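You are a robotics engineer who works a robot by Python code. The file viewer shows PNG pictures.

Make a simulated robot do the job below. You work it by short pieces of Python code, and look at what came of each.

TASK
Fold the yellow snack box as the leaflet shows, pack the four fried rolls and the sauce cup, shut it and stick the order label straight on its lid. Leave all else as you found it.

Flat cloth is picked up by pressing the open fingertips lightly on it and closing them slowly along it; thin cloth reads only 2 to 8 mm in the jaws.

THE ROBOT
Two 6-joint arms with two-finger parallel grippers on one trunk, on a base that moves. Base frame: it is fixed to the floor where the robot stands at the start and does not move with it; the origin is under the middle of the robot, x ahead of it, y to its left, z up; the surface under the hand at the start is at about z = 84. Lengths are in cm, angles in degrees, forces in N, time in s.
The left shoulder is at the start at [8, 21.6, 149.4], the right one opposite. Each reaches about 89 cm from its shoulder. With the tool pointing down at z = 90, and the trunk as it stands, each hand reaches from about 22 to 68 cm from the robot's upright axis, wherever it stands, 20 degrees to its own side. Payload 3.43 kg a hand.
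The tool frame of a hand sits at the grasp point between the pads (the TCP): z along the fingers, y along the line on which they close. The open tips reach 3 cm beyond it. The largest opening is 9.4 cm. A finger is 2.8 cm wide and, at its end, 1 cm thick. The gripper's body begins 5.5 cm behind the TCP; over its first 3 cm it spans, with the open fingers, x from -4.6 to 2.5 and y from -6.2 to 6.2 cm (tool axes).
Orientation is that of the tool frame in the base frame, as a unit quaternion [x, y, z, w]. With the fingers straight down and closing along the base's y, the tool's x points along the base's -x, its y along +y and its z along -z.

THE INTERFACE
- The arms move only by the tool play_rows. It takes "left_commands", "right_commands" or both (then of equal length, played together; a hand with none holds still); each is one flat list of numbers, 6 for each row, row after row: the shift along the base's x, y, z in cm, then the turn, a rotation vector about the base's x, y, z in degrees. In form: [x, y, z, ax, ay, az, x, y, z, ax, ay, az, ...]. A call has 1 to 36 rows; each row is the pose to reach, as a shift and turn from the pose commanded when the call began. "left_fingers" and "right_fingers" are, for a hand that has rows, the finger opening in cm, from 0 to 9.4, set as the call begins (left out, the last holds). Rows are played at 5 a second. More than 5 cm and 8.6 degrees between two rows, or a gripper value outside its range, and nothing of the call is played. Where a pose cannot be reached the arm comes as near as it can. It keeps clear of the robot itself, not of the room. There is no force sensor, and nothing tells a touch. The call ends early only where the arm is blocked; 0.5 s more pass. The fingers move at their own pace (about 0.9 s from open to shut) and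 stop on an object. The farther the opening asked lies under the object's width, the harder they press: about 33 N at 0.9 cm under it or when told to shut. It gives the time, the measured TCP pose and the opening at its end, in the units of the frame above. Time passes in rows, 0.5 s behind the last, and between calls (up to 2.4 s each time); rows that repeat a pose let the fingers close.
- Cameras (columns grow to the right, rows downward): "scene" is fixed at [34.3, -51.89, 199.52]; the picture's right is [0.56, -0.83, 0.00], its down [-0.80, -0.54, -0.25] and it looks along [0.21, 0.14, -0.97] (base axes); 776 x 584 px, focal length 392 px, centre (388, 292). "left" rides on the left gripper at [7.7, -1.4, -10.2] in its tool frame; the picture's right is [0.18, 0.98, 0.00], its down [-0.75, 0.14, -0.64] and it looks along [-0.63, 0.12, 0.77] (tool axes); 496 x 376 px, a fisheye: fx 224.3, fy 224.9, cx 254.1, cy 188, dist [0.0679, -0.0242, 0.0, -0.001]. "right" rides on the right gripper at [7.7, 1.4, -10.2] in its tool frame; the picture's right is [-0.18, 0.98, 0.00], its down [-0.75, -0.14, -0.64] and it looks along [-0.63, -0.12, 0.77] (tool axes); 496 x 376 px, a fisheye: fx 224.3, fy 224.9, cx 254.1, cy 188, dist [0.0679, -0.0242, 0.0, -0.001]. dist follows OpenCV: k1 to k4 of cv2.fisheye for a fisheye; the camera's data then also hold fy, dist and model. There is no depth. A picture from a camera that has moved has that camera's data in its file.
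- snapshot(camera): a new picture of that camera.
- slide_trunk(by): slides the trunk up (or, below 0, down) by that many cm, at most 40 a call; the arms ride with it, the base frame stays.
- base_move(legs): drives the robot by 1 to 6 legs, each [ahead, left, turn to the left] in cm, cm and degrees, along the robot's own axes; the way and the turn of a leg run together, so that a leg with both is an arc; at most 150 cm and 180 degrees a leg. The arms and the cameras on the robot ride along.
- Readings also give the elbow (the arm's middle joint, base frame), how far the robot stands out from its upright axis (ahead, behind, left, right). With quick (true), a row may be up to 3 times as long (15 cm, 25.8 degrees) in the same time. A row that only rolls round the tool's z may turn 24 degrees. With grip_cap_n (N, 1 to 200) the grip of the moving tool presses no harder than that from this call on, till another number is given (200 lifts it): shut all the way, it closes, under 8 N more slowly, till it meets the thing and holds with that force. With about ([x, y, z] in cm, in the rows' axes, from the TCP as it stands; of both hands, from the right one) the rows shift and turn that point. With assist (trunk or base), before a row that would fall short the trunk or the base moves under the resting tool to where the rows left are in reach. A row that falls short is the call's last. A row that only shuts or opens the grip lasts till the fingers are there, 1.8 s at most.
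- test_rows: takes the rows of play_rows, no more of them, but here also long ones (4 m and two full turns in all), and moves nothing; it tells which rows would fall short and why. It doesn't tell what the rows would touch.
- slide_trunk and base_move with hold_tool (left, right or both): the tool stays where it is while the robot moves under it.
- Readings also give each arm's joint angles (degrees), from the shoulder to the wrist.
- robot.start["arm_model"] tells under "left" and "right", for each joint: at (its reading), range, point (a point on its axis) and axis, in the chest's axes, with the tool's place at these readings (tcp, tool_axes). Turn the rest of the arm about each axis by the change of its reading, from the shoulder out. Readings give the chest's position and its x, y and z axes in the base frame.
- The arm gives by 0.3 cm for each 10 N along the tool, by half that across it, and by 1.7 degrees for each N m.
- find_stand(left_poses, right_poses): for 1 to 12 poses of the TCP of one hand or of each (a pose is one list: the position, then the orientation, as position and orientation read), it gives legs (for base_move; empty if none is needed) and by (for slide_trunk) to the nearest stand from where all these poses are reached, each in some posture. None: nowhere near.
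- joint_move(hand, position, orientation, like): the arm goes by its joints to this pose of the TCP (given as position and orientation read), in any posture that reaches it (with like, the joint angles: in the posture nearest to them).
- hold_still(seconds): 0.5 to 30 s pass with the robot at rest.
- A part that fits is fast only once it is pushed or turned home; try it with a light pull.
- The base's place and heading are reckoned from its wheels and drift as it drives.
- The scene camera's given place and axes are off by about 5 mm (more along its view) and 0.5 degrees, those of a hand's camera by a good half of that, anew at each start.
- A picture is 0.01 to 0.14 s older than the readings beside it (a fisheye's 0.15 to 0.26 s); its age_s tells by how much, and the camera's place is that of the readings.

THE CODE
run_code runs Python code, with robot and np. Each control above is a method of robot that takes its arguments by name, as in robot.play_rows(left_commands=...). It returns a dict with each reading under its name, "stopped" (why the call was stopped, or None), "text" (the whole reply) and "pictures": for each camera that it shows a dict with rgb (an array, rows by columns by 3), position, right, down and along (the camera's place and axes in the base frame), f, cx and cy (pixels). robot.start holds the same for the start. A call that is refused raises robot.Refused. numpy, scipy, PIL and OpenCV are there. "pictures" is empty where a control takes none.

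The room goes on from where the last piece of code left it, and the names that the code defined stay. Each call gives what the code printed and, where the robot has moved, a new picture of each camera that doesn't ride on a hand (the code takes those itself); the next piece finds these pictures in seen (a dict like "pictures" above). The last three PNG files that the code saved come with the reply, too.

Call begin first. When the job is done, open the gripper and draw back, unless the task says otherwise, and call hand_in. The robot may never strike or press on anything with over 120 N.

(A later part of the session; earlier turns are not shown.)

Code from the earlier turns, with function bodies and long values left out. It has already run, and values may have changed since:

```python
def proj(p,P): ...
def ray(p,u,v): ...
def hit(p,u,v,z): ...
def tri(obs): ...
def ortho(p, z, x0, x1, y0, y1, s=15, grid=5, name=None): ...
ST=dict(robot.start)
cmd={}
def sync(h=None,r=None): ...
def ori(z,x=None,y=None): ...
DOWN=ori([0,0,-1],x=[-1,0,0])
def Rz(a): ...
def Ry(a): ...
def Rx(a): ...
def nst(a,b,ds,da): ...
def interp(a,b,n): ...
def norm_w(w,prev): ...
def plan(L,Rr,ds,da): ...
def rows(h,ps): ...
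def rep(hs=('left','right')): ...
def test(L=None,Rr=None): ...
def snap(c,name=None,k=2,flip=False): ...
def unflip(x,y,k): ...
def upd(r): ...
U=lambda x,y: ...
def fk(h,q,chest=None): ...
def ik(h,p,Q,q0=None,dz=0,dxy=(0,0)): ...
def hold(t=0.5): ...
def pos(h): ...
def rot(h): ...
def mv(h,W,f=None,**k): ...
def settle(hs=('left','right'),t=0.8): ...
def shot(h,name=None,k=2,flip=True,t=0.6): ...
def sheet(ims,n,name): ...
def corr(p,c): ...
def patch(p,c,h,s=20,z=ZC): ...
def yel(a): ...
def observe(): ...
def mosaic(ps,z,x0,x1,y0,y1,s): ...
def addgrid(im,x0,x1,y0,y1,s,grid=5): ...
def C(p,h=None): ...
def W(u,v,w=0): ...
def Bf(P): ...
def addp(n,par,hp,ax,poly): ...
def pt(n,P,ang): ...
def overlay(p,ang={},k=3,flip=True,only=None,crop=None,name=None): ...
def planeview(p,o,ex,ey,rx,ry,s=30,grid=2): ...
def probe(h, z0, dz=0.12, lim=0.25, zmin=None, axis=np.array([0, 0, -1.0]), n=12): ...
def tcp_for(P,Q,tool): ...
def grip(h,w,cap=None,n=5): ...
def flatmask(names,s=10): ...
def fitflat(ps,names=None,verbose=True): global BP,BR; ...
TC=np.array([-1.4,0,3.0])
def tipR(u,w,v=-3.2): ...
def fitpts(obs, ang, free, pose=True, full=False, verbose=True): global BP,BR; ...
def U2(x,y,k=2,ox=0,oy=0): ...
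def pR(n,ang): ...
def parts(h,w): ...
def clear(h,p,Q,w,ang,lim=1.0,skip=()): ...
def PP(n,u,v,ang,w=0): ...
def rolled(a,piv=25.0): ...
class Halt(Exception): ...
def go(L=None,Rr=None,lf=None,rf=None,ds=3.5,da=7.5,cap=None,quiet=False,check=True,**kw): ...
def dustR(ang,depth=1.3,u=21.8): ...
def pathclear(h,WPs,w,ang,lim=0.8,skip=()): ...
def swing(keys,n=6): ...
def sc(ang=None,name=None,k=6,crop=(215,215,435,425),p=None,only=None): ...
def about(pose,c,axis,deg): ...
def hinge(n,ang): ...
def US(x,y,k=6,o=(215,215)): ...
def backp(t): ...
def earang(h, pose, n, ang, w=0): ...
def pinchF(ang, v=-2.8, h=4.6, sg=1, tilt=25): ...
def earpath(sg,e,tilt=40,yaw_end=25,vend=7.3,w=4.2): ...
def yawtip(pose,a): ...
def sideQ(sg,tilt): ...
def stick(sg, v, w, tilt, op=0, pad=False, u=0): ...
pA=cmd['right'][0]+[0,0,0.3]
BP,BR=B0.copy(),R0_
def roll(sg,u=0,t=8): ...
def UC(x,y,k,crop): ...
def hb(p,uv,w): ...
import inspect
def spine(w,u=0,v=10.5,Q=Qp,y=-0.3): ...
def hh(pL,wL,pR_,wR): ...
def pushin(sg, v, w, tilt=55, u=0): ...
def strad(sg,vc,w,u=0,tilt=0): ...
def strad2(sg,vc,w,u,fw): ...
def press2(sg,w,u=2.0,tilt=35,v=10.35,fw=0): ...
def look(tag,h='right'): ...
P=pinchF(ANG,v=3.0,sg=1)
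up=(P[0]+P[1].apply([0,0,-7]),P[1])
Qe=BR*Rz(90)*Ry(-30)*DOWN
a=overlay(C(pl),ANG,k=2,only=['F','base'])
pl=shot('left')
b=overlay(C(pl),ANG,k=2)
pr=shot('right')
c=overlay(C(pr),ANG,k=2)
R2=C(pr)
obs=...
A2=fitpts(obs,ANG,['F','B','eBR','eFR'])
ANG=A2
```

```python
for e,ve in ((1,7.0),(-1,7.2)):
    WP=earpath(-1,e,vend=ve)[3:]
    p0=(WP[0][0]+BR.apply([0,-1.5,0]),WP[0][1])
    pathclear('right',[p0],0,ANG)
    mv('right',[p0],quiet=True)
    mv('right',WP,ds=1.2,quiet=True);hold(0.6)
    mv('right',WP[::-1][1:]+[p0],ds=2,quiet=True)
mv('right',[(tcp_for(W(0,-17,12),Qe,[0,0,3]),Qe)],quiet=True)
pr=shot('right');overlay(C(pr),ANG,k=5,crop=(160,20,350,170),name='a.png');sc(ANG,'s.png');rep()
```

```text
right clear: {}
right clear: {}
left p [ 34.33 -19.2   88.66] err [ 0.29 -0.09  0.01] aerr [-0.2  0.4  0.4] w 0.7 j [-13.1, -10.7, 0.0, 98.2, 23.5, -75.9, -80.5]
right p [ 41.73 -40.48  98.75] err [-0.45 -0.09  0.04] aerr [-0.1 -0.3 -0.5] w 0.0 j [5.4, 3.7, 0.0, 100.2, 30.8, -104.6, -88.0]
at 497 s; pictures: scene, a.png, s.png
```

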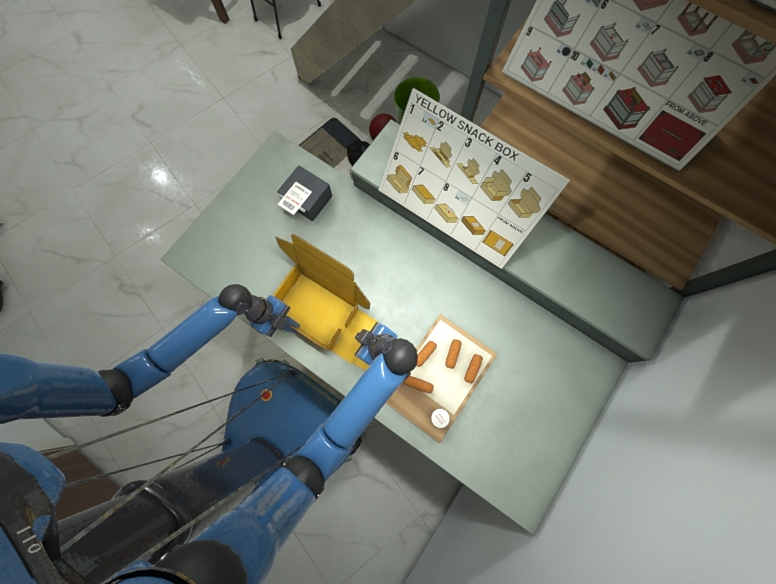

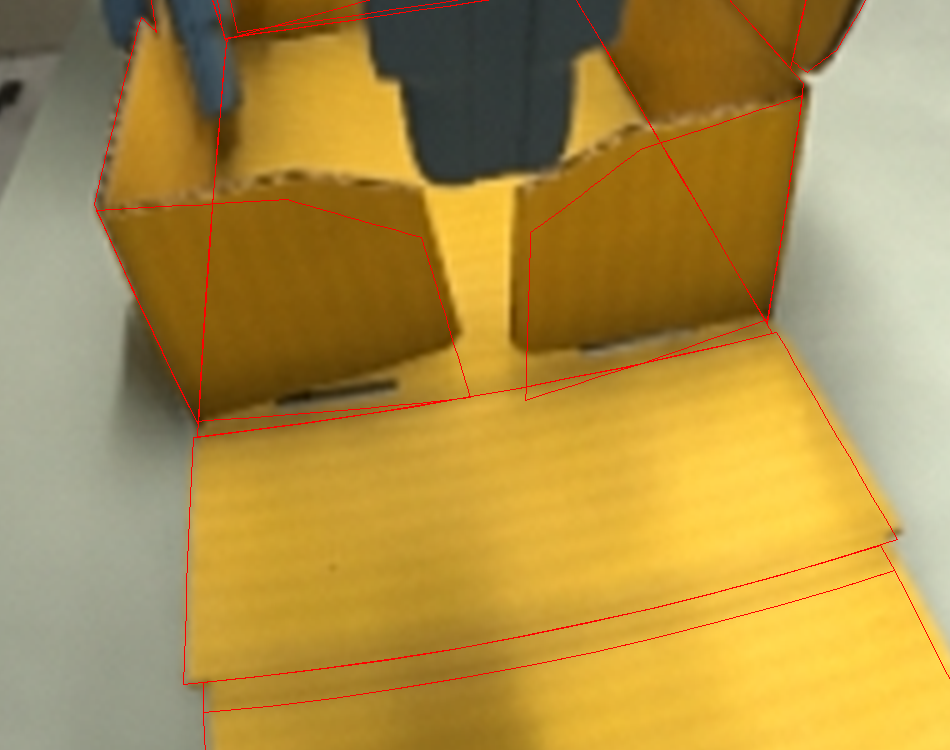

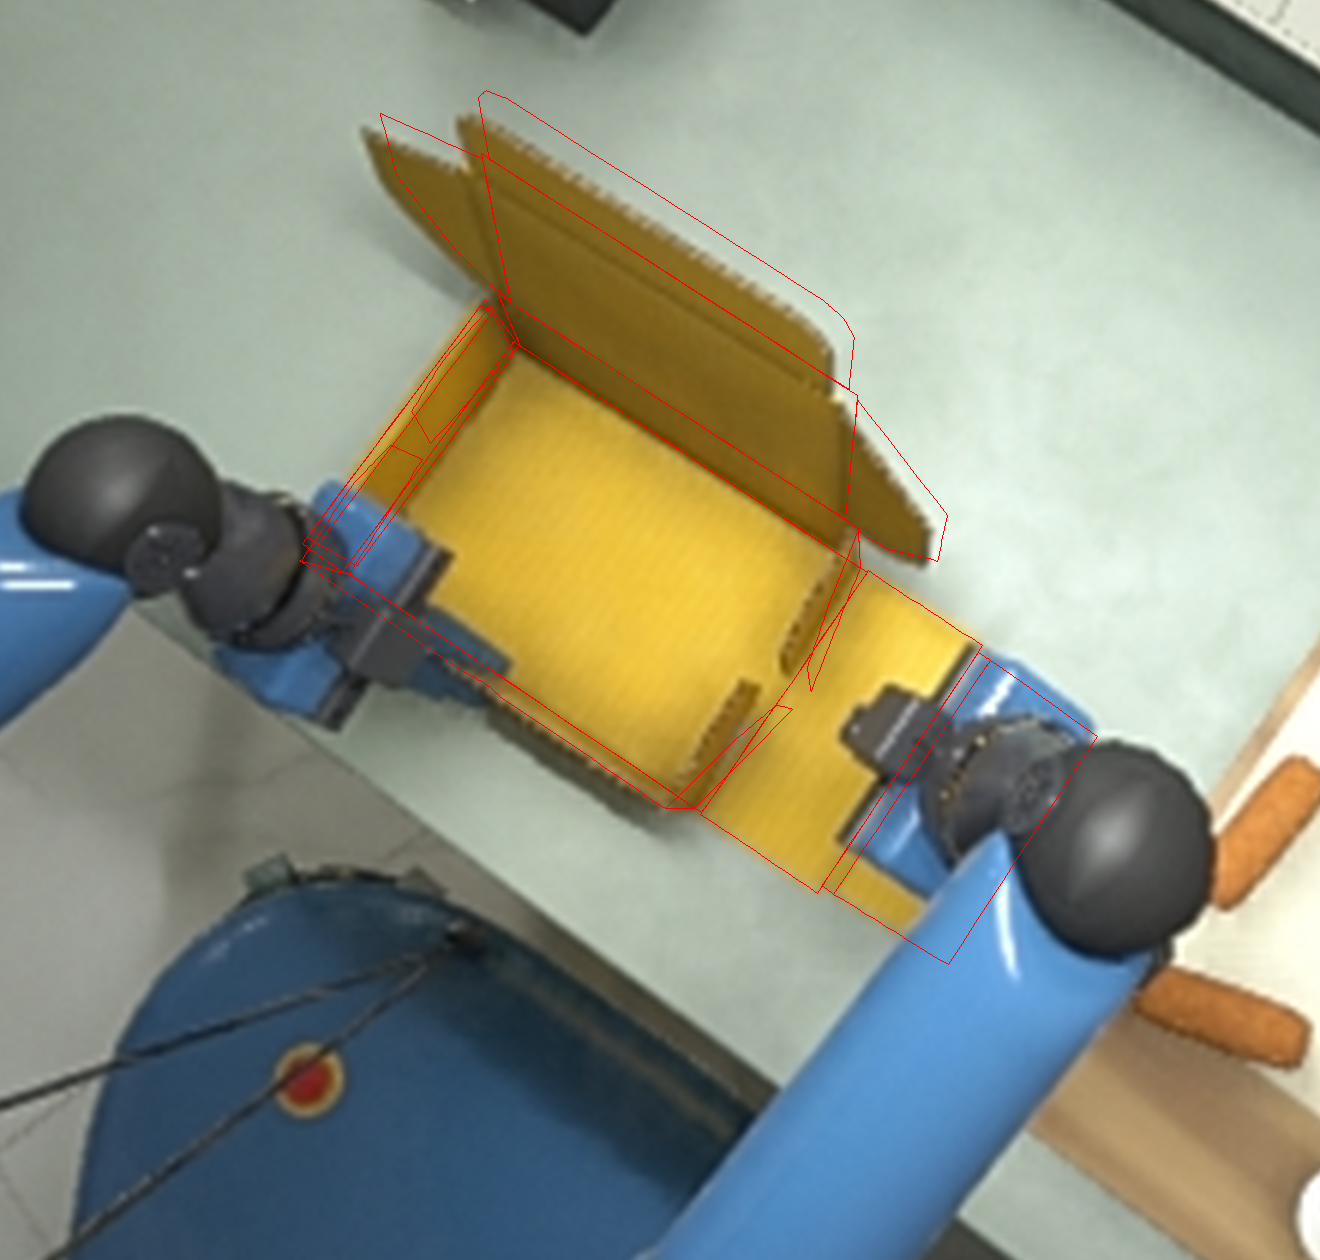

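```python
cr=(160,20,350,170)
def fitears(p,b1,b2,f1,f2):
    R2=C(p)
    return fitpts([(R2,'eBR',(7.3,-17.3),UC(*b1,5,cr)),(R2,'eBR',(12.1,-17.3),UC(*b2,5,cr)),(R2,'eFR',(-7.3,-17.3),UC(*f1,5,cr)),(R2,'eFR',(-12.1,-17.3),UC(*f2,5,cr))],ANG,['eBR','eFR'],pose=False)
ANG=fitears(pr,(512,350),(518,187),(462,340),(422,187))
Qv=BR*Rz(90)*DOWN
def ev(v,w): return (tcp_for(W(0,-v,w),Qv,[0,0,3]),Qv)
pathclear('right',[ev(6.5,10),ev(6.5,3)],0,ANG);print(hh(cmd['left'],0.7,ev(6.5,3),0))
mv('right',[ev(6.5,10),ev(6.5,3)],quiet=True)
mv('right',[ev(9.7,3)],ds=0.8);hold(0.5)
mv('right',[ev(7,3),ev(7,10),(tcp_for(W(0,-17,12),Qe,[0,0,3]),Qe)],quiet=True)
pr=shot('right');overlay(C(pr),dict(ANG,eBR=90,eFR=90),k=5,crop=cr,name='a.png')
```

```text
fit {'eBR': np.float64(91.4), 'eFR': np.float64(94.5)} [ 41.96 -21.89  84.11] [ 0.66  0.   -0.  ] res [1.7 2.3 0.5 1.1]
right clear: {}
(np.float64(5.1), 'body/lump')
right p [ 41.84 -31.64  90.19] err [-0.24 -0.05  0.08] aerr [ 0.1 -0.2 -0.2] w 0.0 j [-22.5, 8.2, 0.0, 84.2, 0.0, -92.1, -68.0]
at 503 s; pictures: scene, a.png
```

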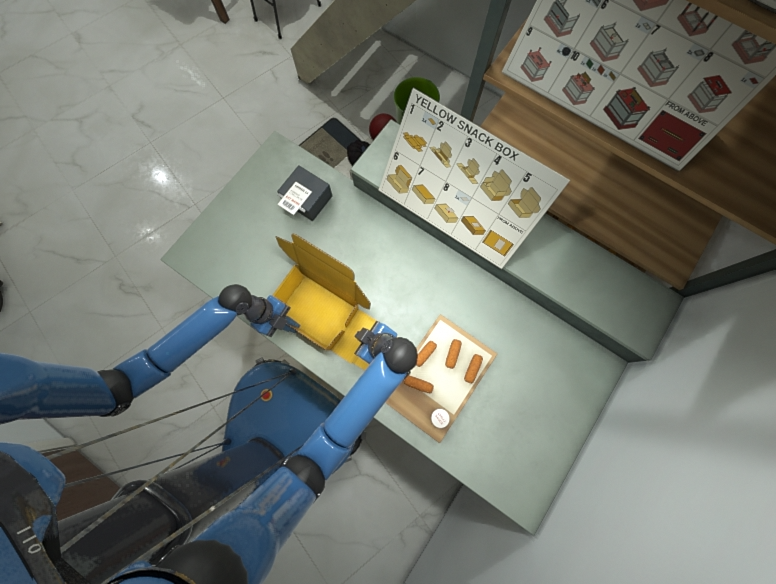

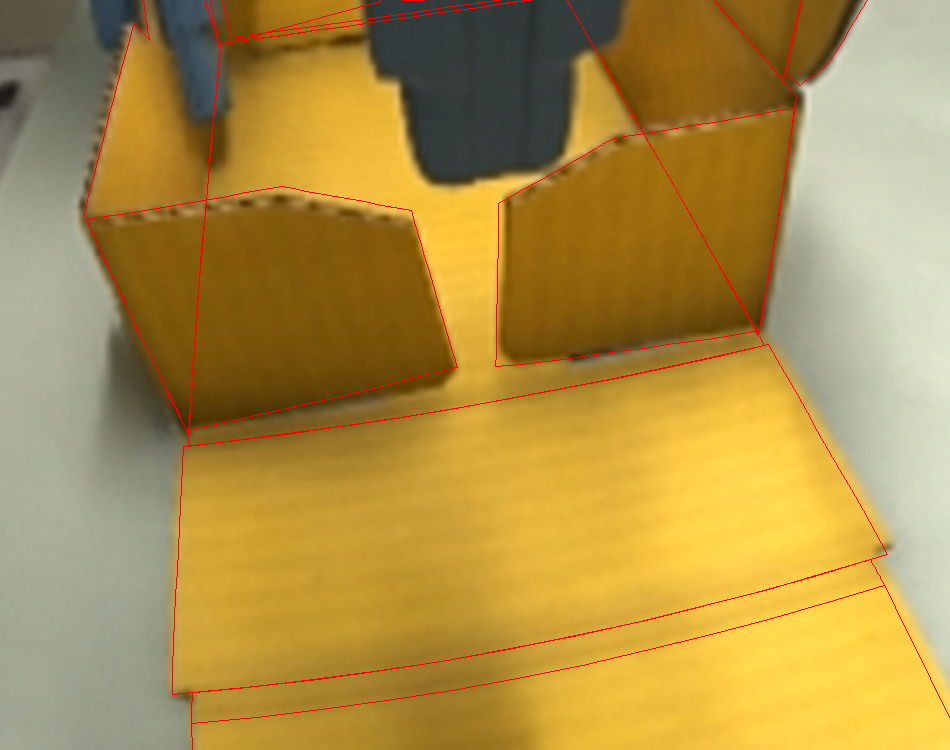

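```python
ANG.update(eBR=90,eFR=87)
def arc(sg,r=10.2,u=-2):
    out=[]
    for a,t in ((15,50),(25,50),(40,46),(55,40),(70,33),(82,27)):
        out.append(stick(sg,10.95+r*np.cos(np.radians(a)),r*np.sin(np.radians(a)),t,u=u))
    return out
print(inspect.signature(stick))
WP=[stick(-1,28,6,50,u=-2),stick(-1,22.4,2.3,50,u=-2)]+arc(-1)+roll(-1)
test(None,WP)
for p in WP: print(np.round(p[0],1),hh(cmd['left'],0.7,p,6.5),clear('right',*p,6.5,dict(ANG,oR=90,sR=60,iR=90),0.6,skip=()) )
```

```text
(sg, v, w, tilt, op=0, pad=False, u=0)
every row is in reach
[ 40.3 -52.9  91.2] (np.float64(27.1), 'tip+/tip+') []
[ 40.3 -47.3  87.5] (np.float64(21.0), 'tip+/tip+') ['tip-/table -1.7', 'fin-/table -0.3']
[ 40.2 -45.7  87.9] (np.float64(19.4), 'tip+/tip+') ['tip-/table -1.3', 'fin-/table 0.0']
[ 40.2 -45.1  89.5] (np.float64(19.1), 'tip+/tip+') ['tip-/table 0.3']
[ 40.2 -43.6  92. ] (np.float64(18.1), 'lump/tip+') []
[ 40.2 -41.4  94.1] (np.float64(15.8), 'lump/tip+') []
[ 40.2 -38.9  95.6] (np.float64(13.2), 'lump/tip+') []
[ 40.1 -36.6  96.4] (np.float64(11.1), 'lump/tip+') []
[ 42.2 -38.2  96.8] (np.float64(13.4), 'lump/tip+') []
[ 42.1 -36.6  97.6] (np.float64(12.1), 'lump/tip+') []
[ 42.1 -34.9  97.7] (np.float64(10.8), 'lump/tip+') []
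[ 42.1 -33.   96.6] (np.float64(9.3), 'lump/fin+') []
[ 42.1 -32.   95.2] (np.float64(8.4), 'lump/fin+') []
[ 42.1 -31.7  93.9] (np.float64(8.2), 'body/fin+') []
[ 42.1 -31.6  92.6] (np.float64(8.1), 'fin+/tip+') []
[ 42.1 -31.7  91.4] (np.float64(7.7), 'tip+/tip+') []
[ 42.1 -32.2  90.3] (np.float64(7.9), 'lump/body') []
at 503 s; pictures: scene
```

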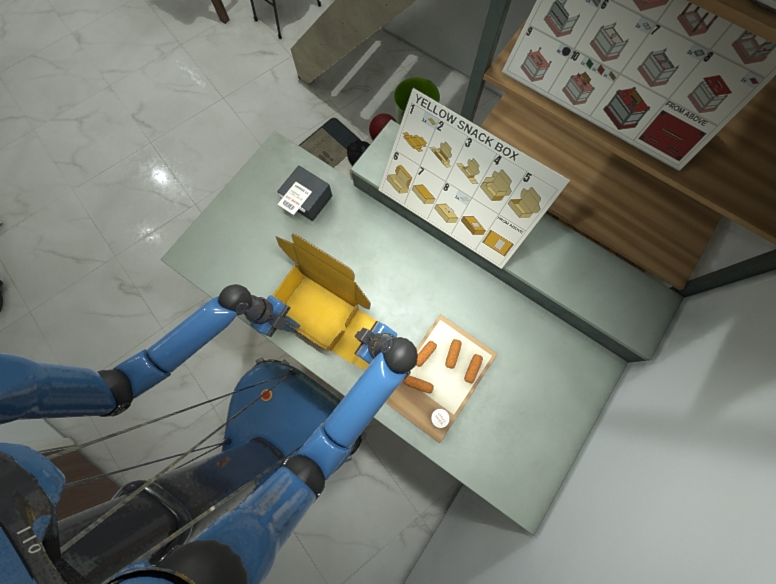

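```python
mv('right',[cmd['right'][0]+[0,-4,6]],quiet=True)
pA=cmd['left']
mv('left',[pA[0]+[0,0,5.0]],ds=1.0)
sc(ANG,'s.png',only=[])
mv('left',[pA[0]+[0,8,5.0]],ds=1.5)
pl=shot('left','l.png');pr=shot('right','r.png')
```

```text
Traceback (most recent call last):
  File "code108", line 1, in <module>
    mv('right',[cmd['right'][0]+[0,-4,6]],quiet=True)
    ~~^^^^^^^^^^^^^^^^^^^^^^^^^^^^^^^^^^^^^^^^^^^^^^^
  File "code11", line 8, in mv
    return go(L=W,lf=f,**k) if h=='left' else go(Rr=W,rf=f,**k)
                                              ~~^^^^^^^^^^^^^^^
  File "code40", line 16, in go
    if 'every row is in reach' not in t: raise Halt('not played (%d of %d): '%(i,n)+t)
                                         ^^^^^^^^^^^^^^^^^^^^^^^^^^^^^^^^^^^^^^^^^^^^^
Halt: not played (0 of 3): right hand would fall short: row 3 (row 3: joint 5 at its end (1 is at the shoulder); short by 0.7 cm and 0.0 degrees; no clear posture reaches the last pose from here; it does with the base -7.1 cm ahead and 7.1 to the left; it does with the tool turned by [0.0, -13.0, -7.0] degrees about the base axes; with assist the robot looks for a place from which the rows are in reach)
at 503 s; pictures: scene
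```

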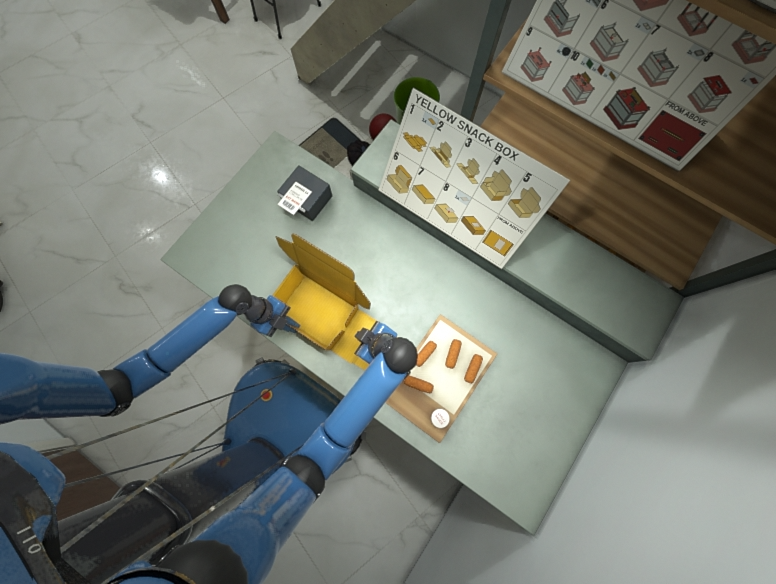

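```python
mv('right',[stick(-1,20,12,45,u=-2)],quiet=True)
pA=cmd['left']
mv('left',[pA[0]+[0,0,5.0]],ds=1.0)
mv('left',[pA[0]+[0,8,5.0]],ds=1.5)
BP=BP+[0,8,0]
pl=shot('left','l.png');pr=shot('right','r.png');sc(ANG,'s.png',only=[])
```

```text
left p [ 34.12 -19.06  93.64] err [ 0.08  0.05 -0.01] aerr [0.1 0.5 0.5] w 0.7 j [-13.0, -11.6, 0.0, 108.0, 22.9, -84.2, -77.0]
left p [ 34.22 -10.95  93.74] err [0.18 0.16 0.09] aerr [-0.2  0.4  0.4] w 0.7 j [3.5, -12.5, 0.0, 108.8, 25.4, -90.8, -92.1]
at 510 s; pictures: scene, l.png, r.png, s.png
```

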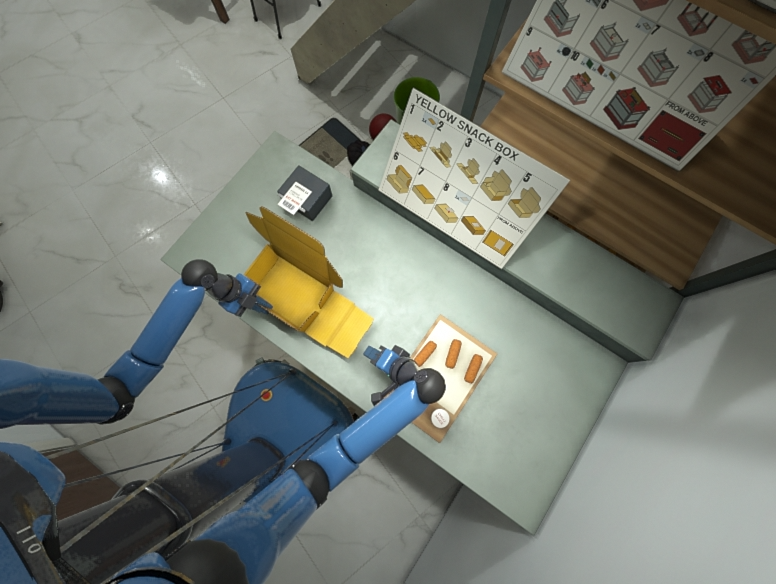

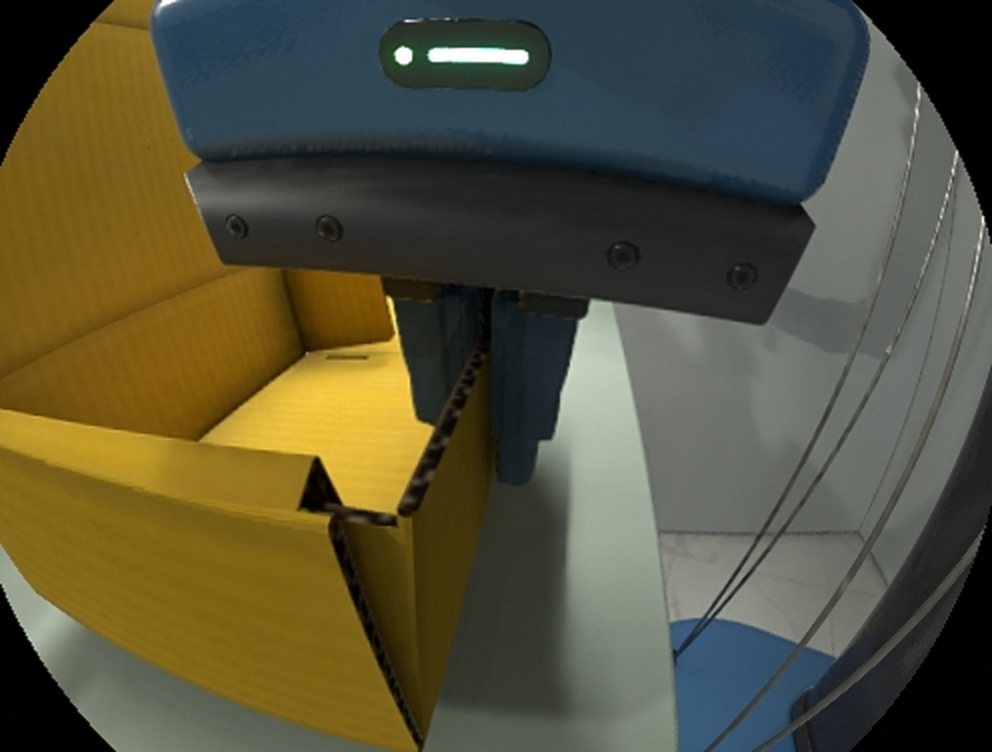

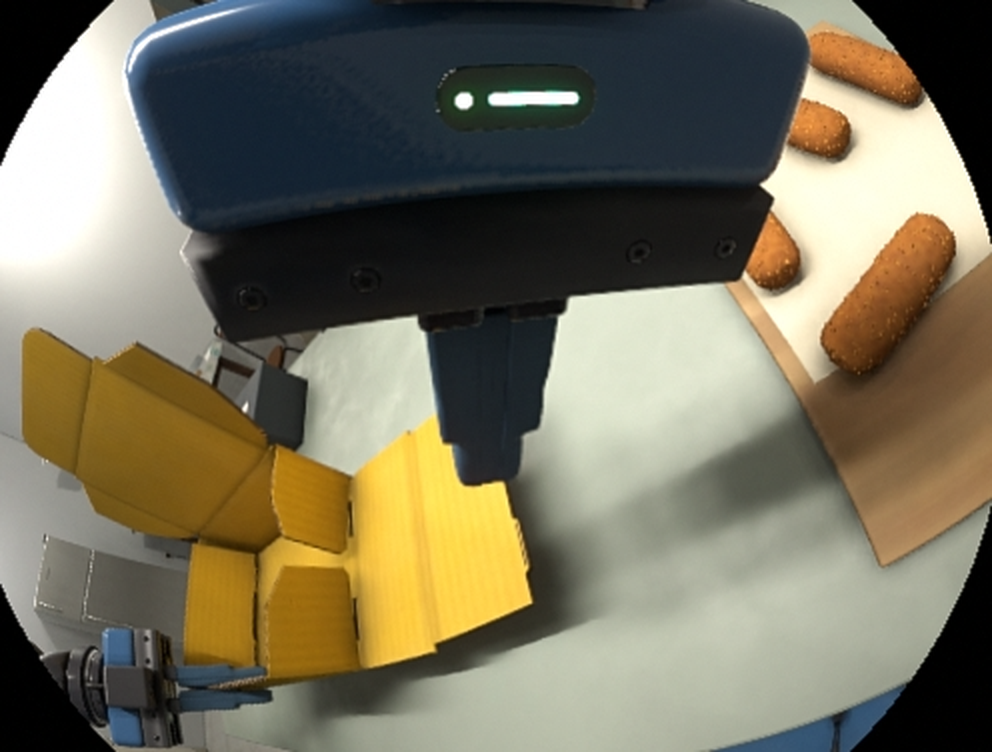

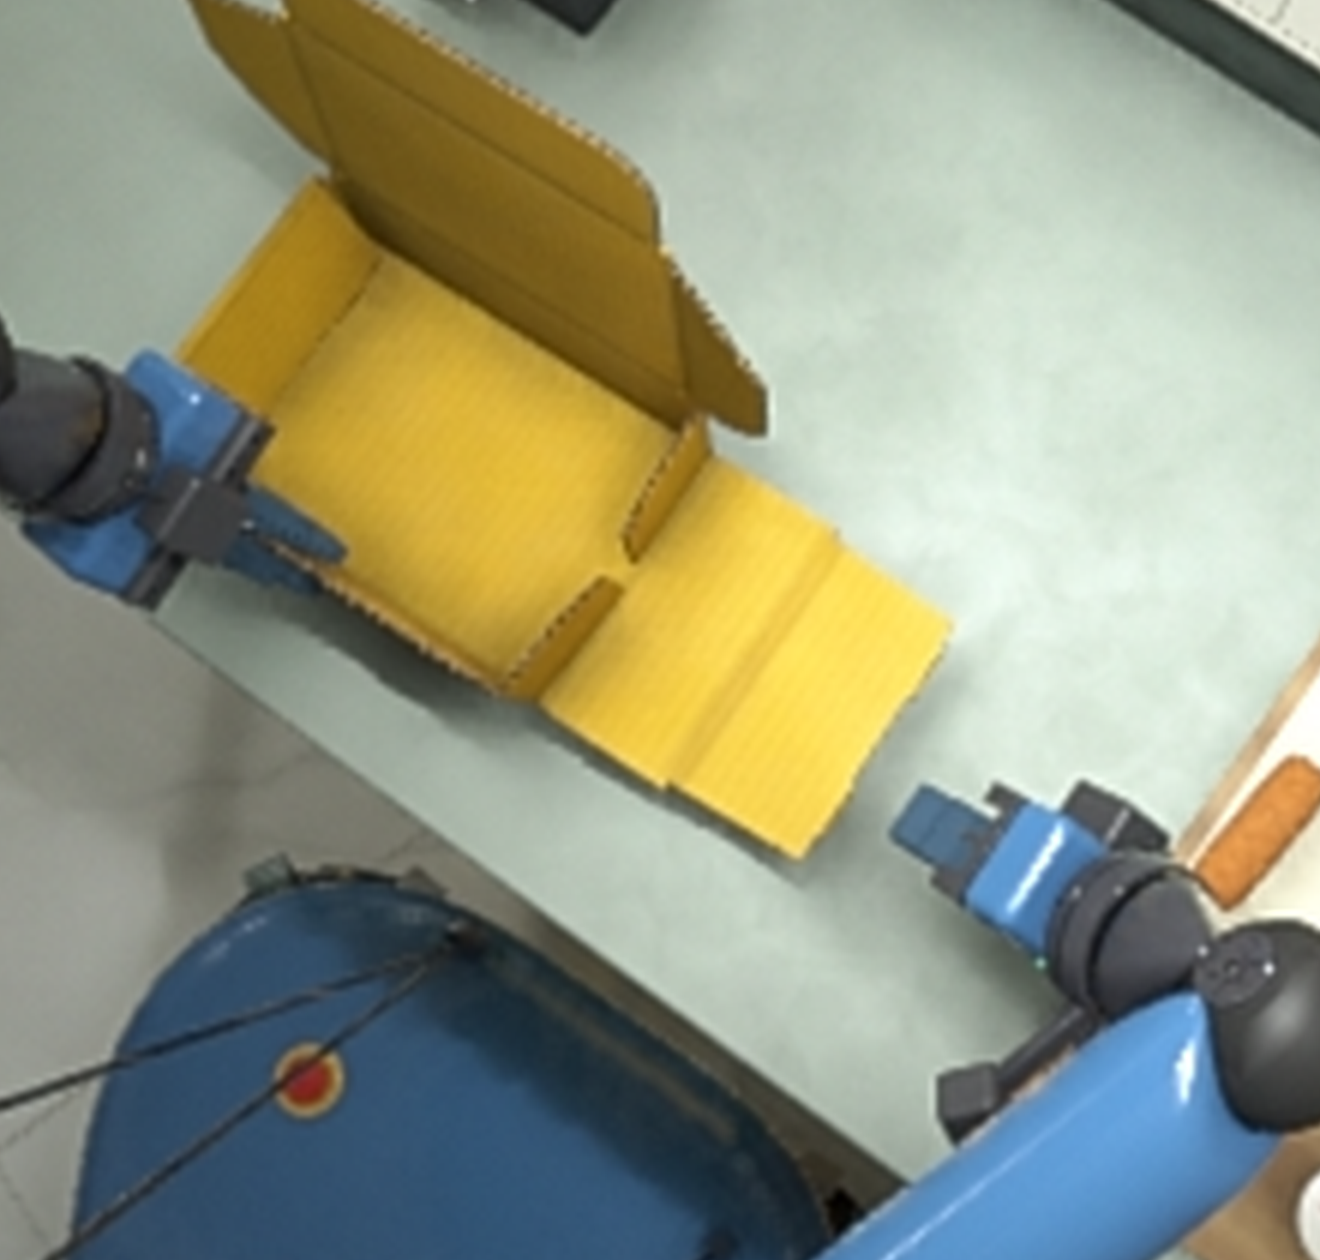

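```python
ps=C(seen['scene'],'scene');R2=C(pr)
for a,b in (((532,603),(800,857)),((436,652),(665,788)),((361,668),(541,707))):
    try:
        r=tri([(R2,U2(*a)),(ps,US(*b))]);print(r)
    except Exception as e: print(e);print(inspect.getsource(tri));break
```

```text
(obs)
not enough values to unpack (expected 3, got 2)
at 510 s; pictures: none, as the robot has not moved
```

```python
for a,b in (((532,603),(800,857)),((436,652),(665,788)),((361,668),(541,707))):
    X,e=tri([(R2,*U2(*a)),(ps,*US(*b))]);print(np.round(Bf(X),2),np.round(e,1))
for p in (stick(-1,27.5,2.3,50,u=-1.5),stick(-1,22.4,2.3,50,u=-1.5)):
    PS_=parts('right',0)
    print({k:np.round([ (p[0]+p[1].apply(np.array([[x,y,z] for x in(a[0],b[0]) for y in(a[1],b[1]) for z in(a[2],b[2])]))).min(0)[1:]],1).tolist() for k,(a,b) in PS_.items()})
```

```text
[ -6.46 -24.81   5.27] [0.1 0. ]
[ -7.31 -17.69   5.06] [0.2 0.1]
[ -7.35 -10.7    5.47] [0.4 0.2]
{'tip+': [[-44.2, 85.6]], 'fin+': [[-48.6, 87.4]], 'tip-': [[-44.9, 84.8]], 'fin-': [[-49.6, 86.2]], 'body': [[-55.8, 87.0]], 'lump': [[-52.8, 89.7]], 'wrist': [[-65.0, 91.7]], 'cam': [[-54.7, 93.5]], 'brk': [[-55.4, 94.9]]}
{'tip+': [[-39.1, 85.6]], 'fin+': [[-43.5, 87.4]], 'tip-': [[-39.8, 84.8]], 'fin-': [[-44.5, 86.2]], 'body': [[-50.7, 87.0]], 'lump': [[-47.7, 89.7]], 'wrist': [[-59.9, 91.7]], 'cam': [[-49.6, 93.5]], 'brk': [[-50.3, 94.9]]}
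at 510 s; pictures: none, as the robot has not moved
```

```python
mv('right',[stick(-1,26.8,8,50,u=-1.5),stick(-1,26.8,2.0,50,u=-1.5),stick(-1,22.6,2.0,50,u=-1.5)],ds=2)
pr=shot('right');a=overlay(C(pr),ANG,k=2,only=[])
mv('left',[pA[0]+[0,8,0.0]],ds=0.8)
mv('left',[pA[0]+[0,8,-0.35]],ds=0.8)
pr=shot('right');b=overlay(C(pr),dict(ANG,oR=17),k=2)
sheet([a,b],2,'a.png');sc(dict(ANG,oR=17),'s.png',crop=(195,195,415,405));rep()
```

```text
right p [ 40.61 -39.27  87.36] err [-0.15  0.21  0.13] aerr [-0.3  0.   0.1] w 0.0 j [12.1, 6.7, 0.0, 67.3, 48.1, -89.0, -20.4]
left p [ 34.1  -11.03  88.74] err [0.06 0.08 0.09] aerr [-0.2 -0.   0. ] w 0.7 j [3.5, -12.0, 0.0, 99.4, 25.7, -82.6, -96.4]
left p [ 34.25 -11.11  88.56] err [ 0.21 -0.    0.26] aerr [-0.4 -0.2  0.1] w 0.7 j [3.5, -12.1, 0.0, 99.3, 25.7, -82.3, -96.5]
left p [ 34.24 -11.11  88.56] err [ 0.2  -0.    0.26] aerr [-0.4 -0.2  0.1] w 0.7 j [3.5, -12.1, 0.0, 99.3, 25.7, -82.3, -96.5]
right p [ 40.62 -39.43  87.29] err [-0.14  0.05  0.06] aerr [-0.2 -0.1 -0.1] w 0.0 j [12.3, 6.7, 0.0, 67.2, 48.2, -89.1, -20.5]
at 516 s; pictures: scene, a.png, s.png
```

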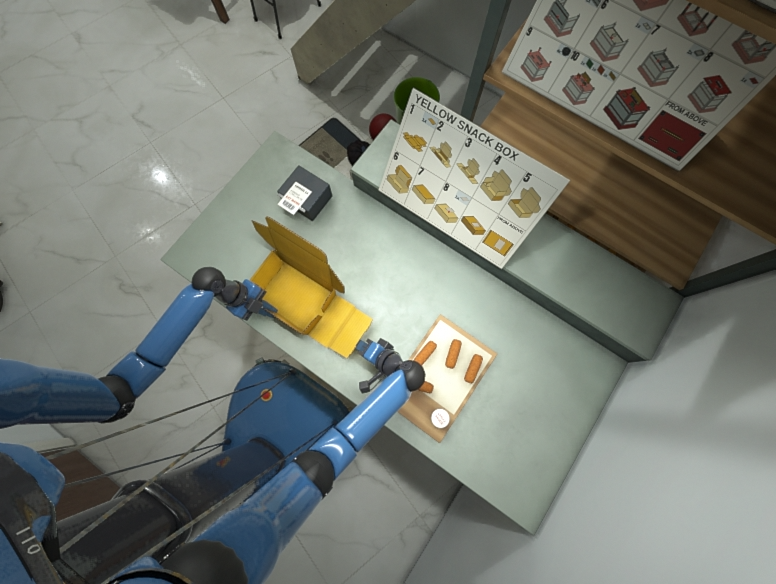

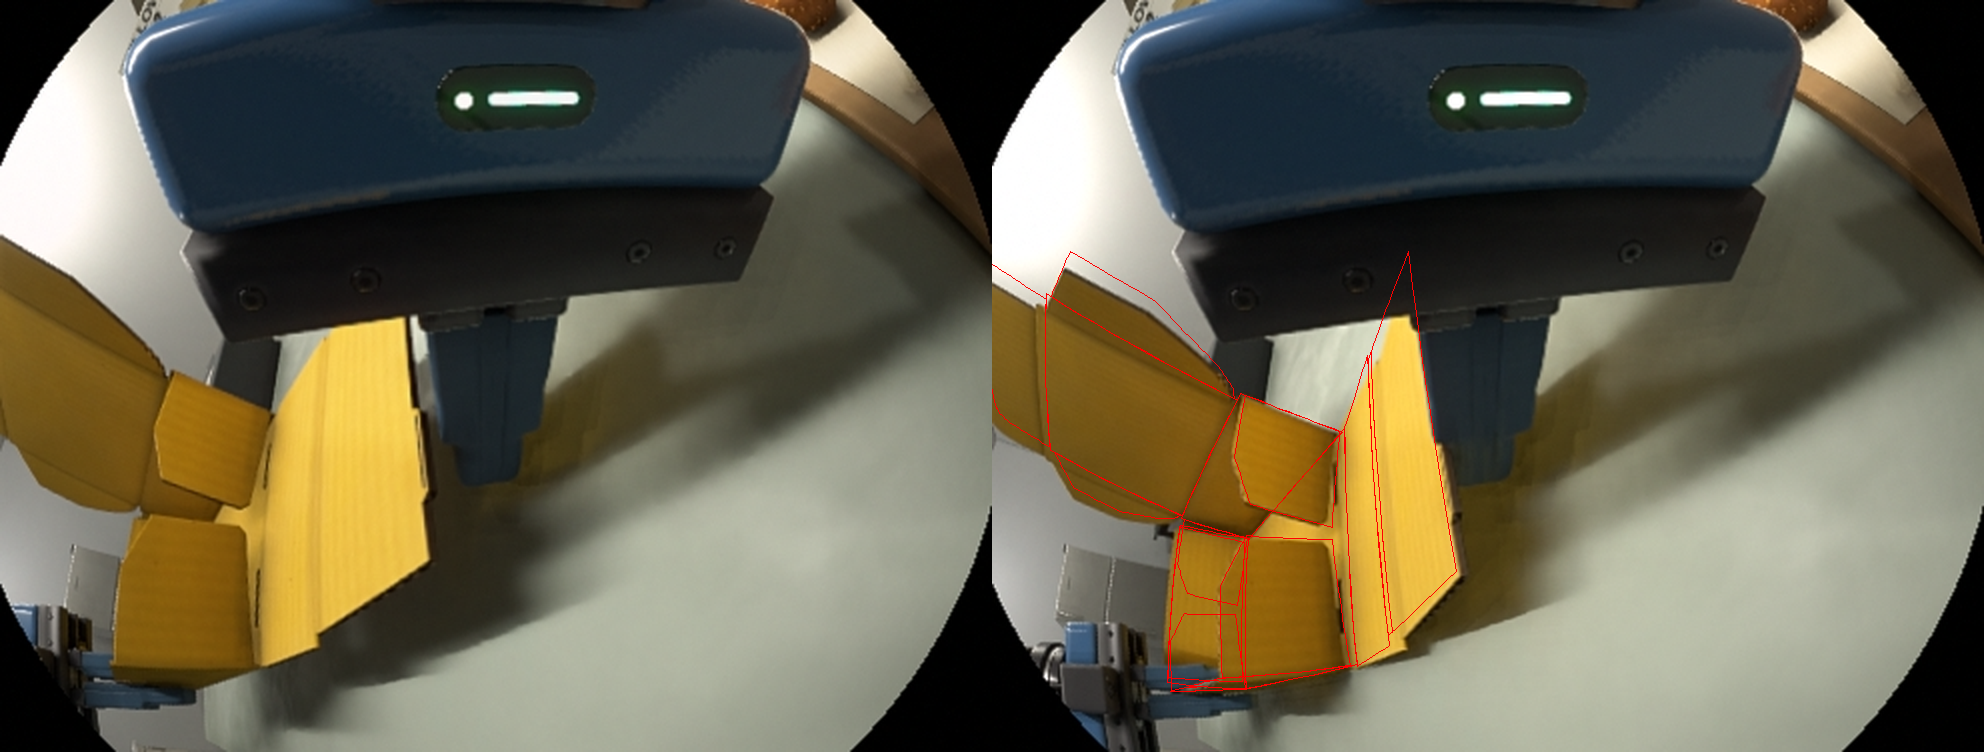

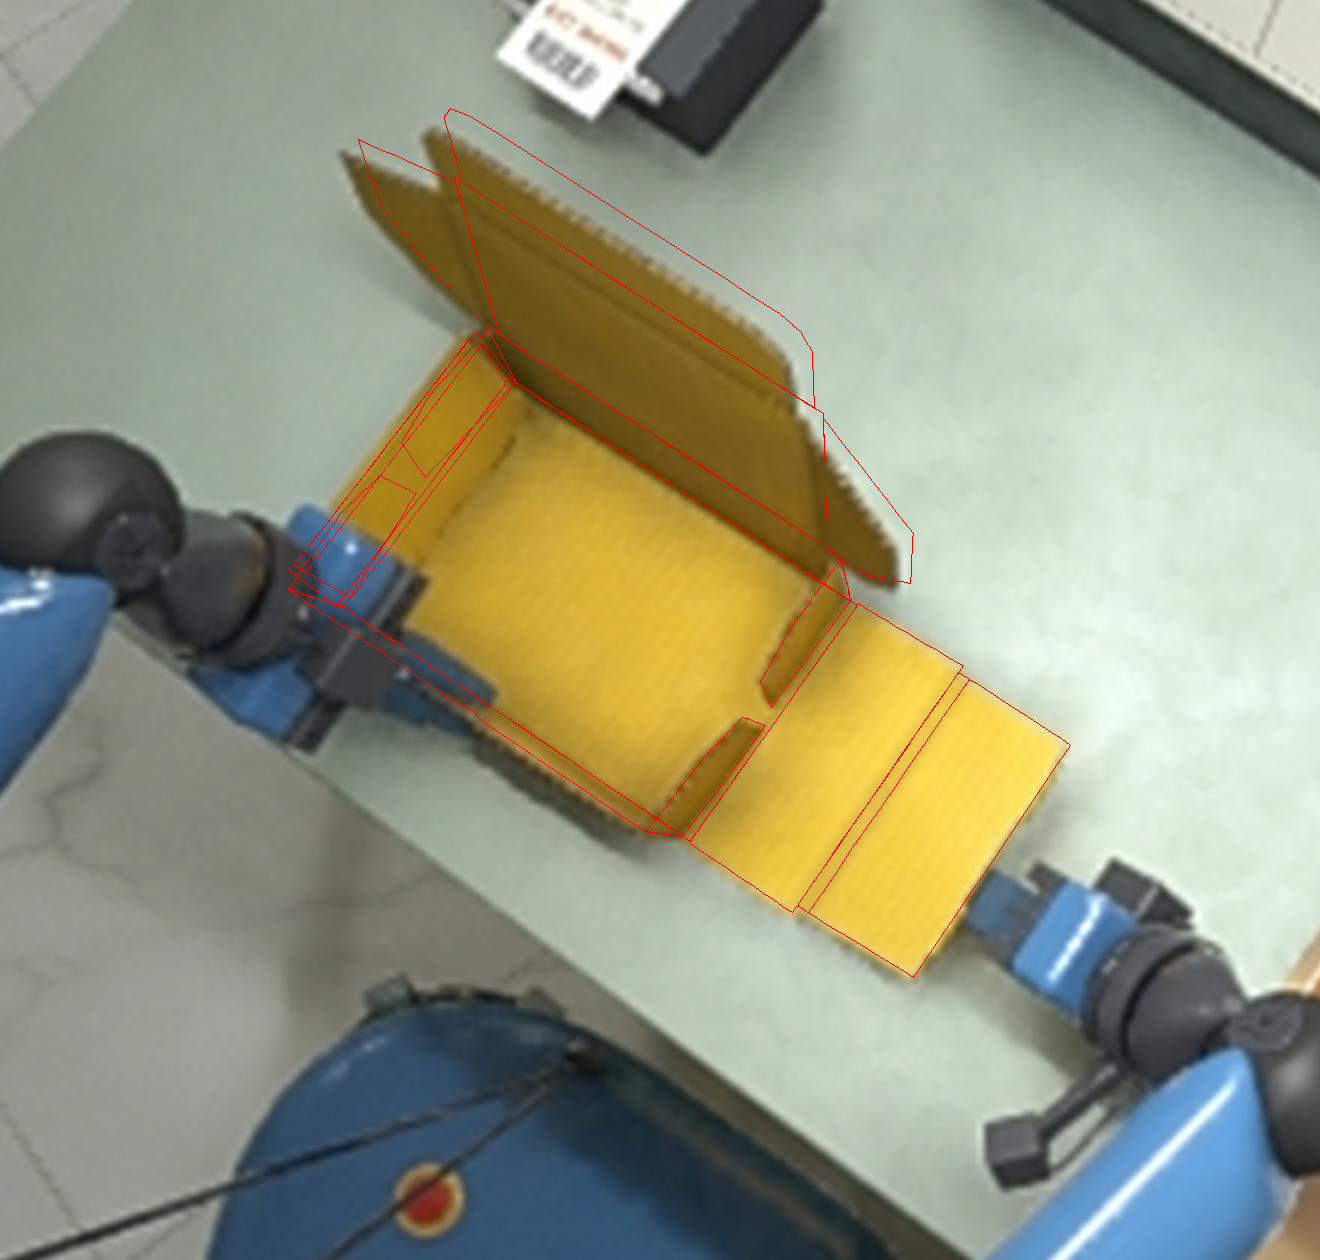

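```python
def arcp(sg,a,r,t,u=-1.0): return stick(sg,10.95+r*np.cos(np.radians(a))+0.2*np.sin(np.radians(a)),r*np.sin(np.radians(a))-0.2*np.cos(np.radians(a)),t,u=u)
WP=[arcp(-1,a,r,t) for a,r,t in ((25,10.8,50),(40,10.2,46),(55,9.6,40),(70,9.0,33),(82,8.6,28))]
mv('right',WP,ds=1.2,da=4)
ANG.update(oR=82)
pr=shot('right');pl=shot('left')
overlay(C(pr),ANG,k=3,name='a.png');sc(ANG,'s.png',crop=(195,195,415,405));rep()
```

```text
right p [ 40.96 -28.5   94.84] err [-0.17  0.08  0.09] aerr [-0.3 -0.1  0. ] w 0.0 j [-13.9, 3.7, 0.0, 93.9, 26.8, -90.6, 15.1]
left p [ 34.03 -11.01  88.57] err [-0.01  0.1   0.27] aerr [-0.  -0.2  0.6] w 0.71 j [3.5, -12.2, 0.0, 99.4, 25.5, -82.0, -96.1]
right p [ 40.94 -28.53  94.83] err [-0.19  0.05  0.08] aerr [-0.3 -0.1  0.1] w 0.0 j [-13.8, 3.6, 0.0, 93.8, 26.9, -90.6, 15.0]
at 520 s; pictures: scene, a.png, s.png
```

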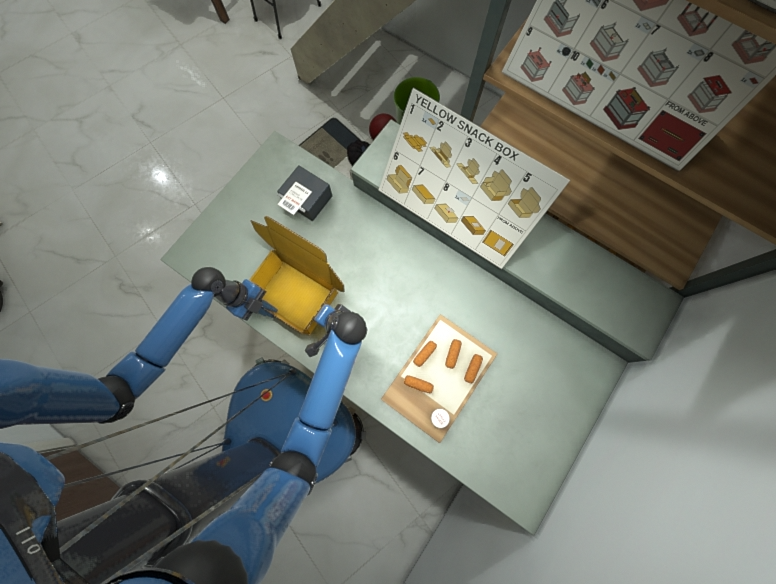

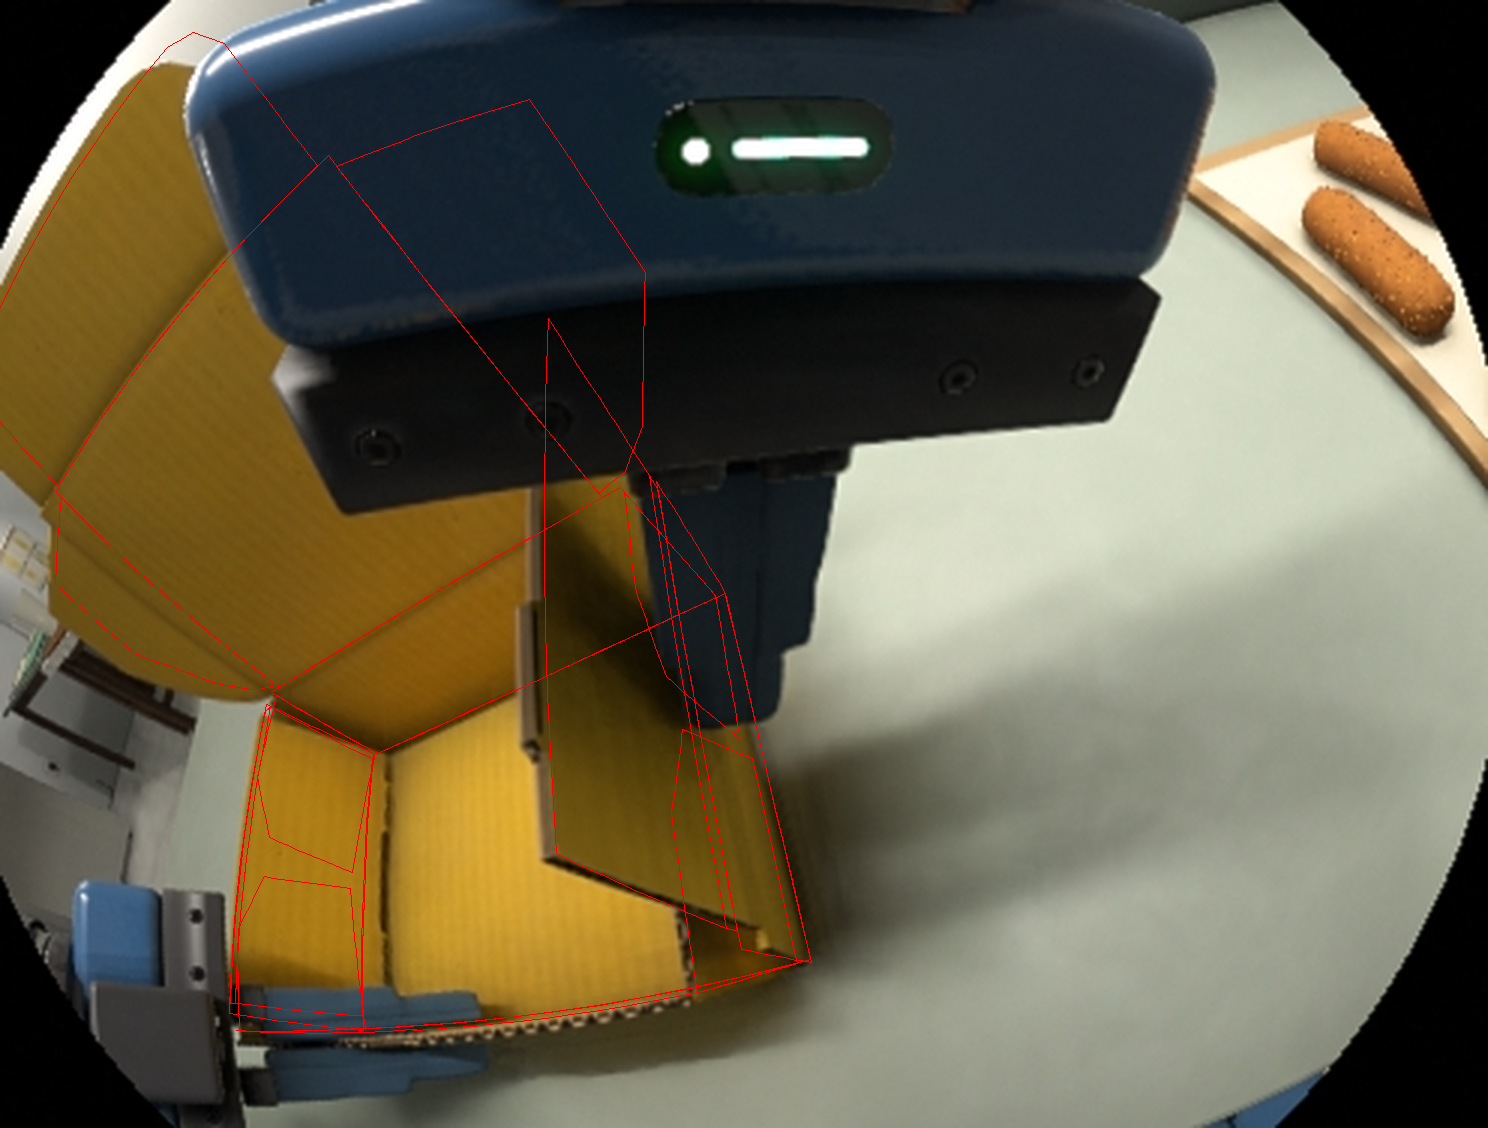

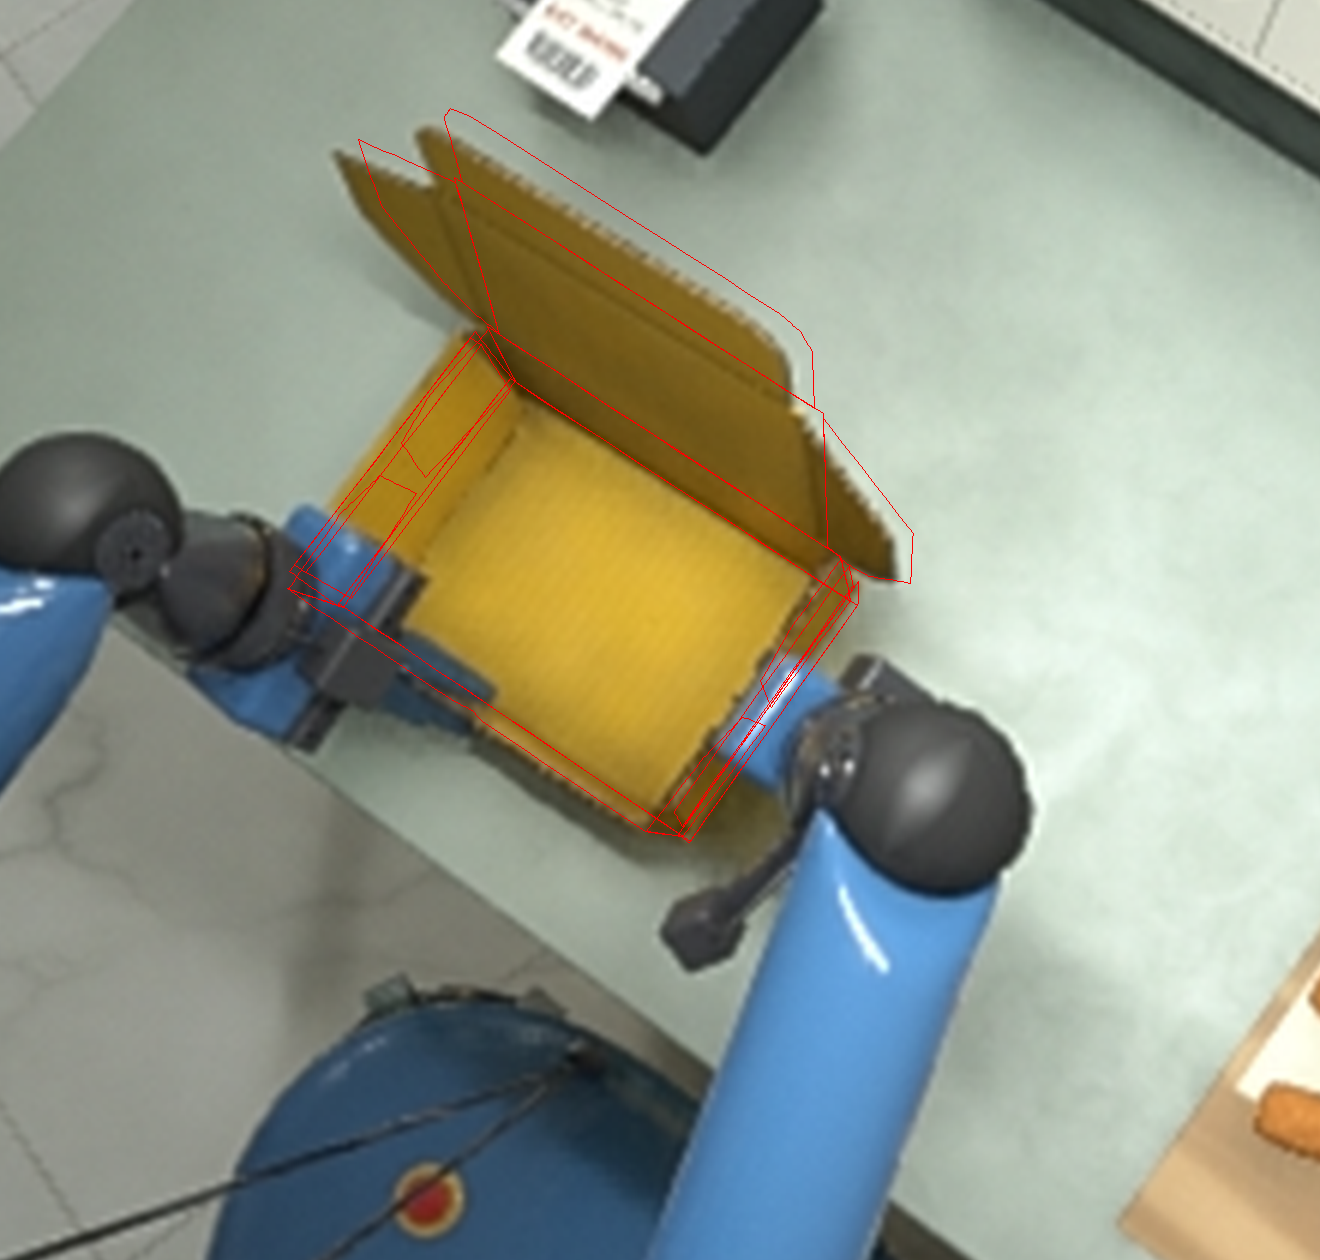

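```python
R2=C(pr)
overlay(R2,ANG,k=8,only=[],crop=(210,30,330,150),name='a.png')
A2=fitpts([(R2,'oR',(-7.25,-17.85),U2(765,950,3)),(R2,'iR',(-6.85,-18.55),U2(755,928,3)),(R2,'iR',(-6.6,-25.05),U2(548,859,3))],ANG,['oR','sR','iR'],pose=False)
print(clear('right',pos('right'),rot('right'),0,A2,1.0))
overlay(C(pl),A2,k=3,name='b.png')
```

```text
fit {'oR': np.float64(77.7), 'sR': np.float64(-2.0), 'iR': np.float64(13.2)} [ 41.96 -13.89  84.11] [ 0.66  0.   -0.  ] res [2.1 2.1 0.4]
['tip+/sR 0.8', 'tip-/sR 0.8', 'tip+/iR -0.2', 'fin+/iR 0.4', 'tip-/iR 0.5']
at 520 s; pictures: a.png, b.png
```

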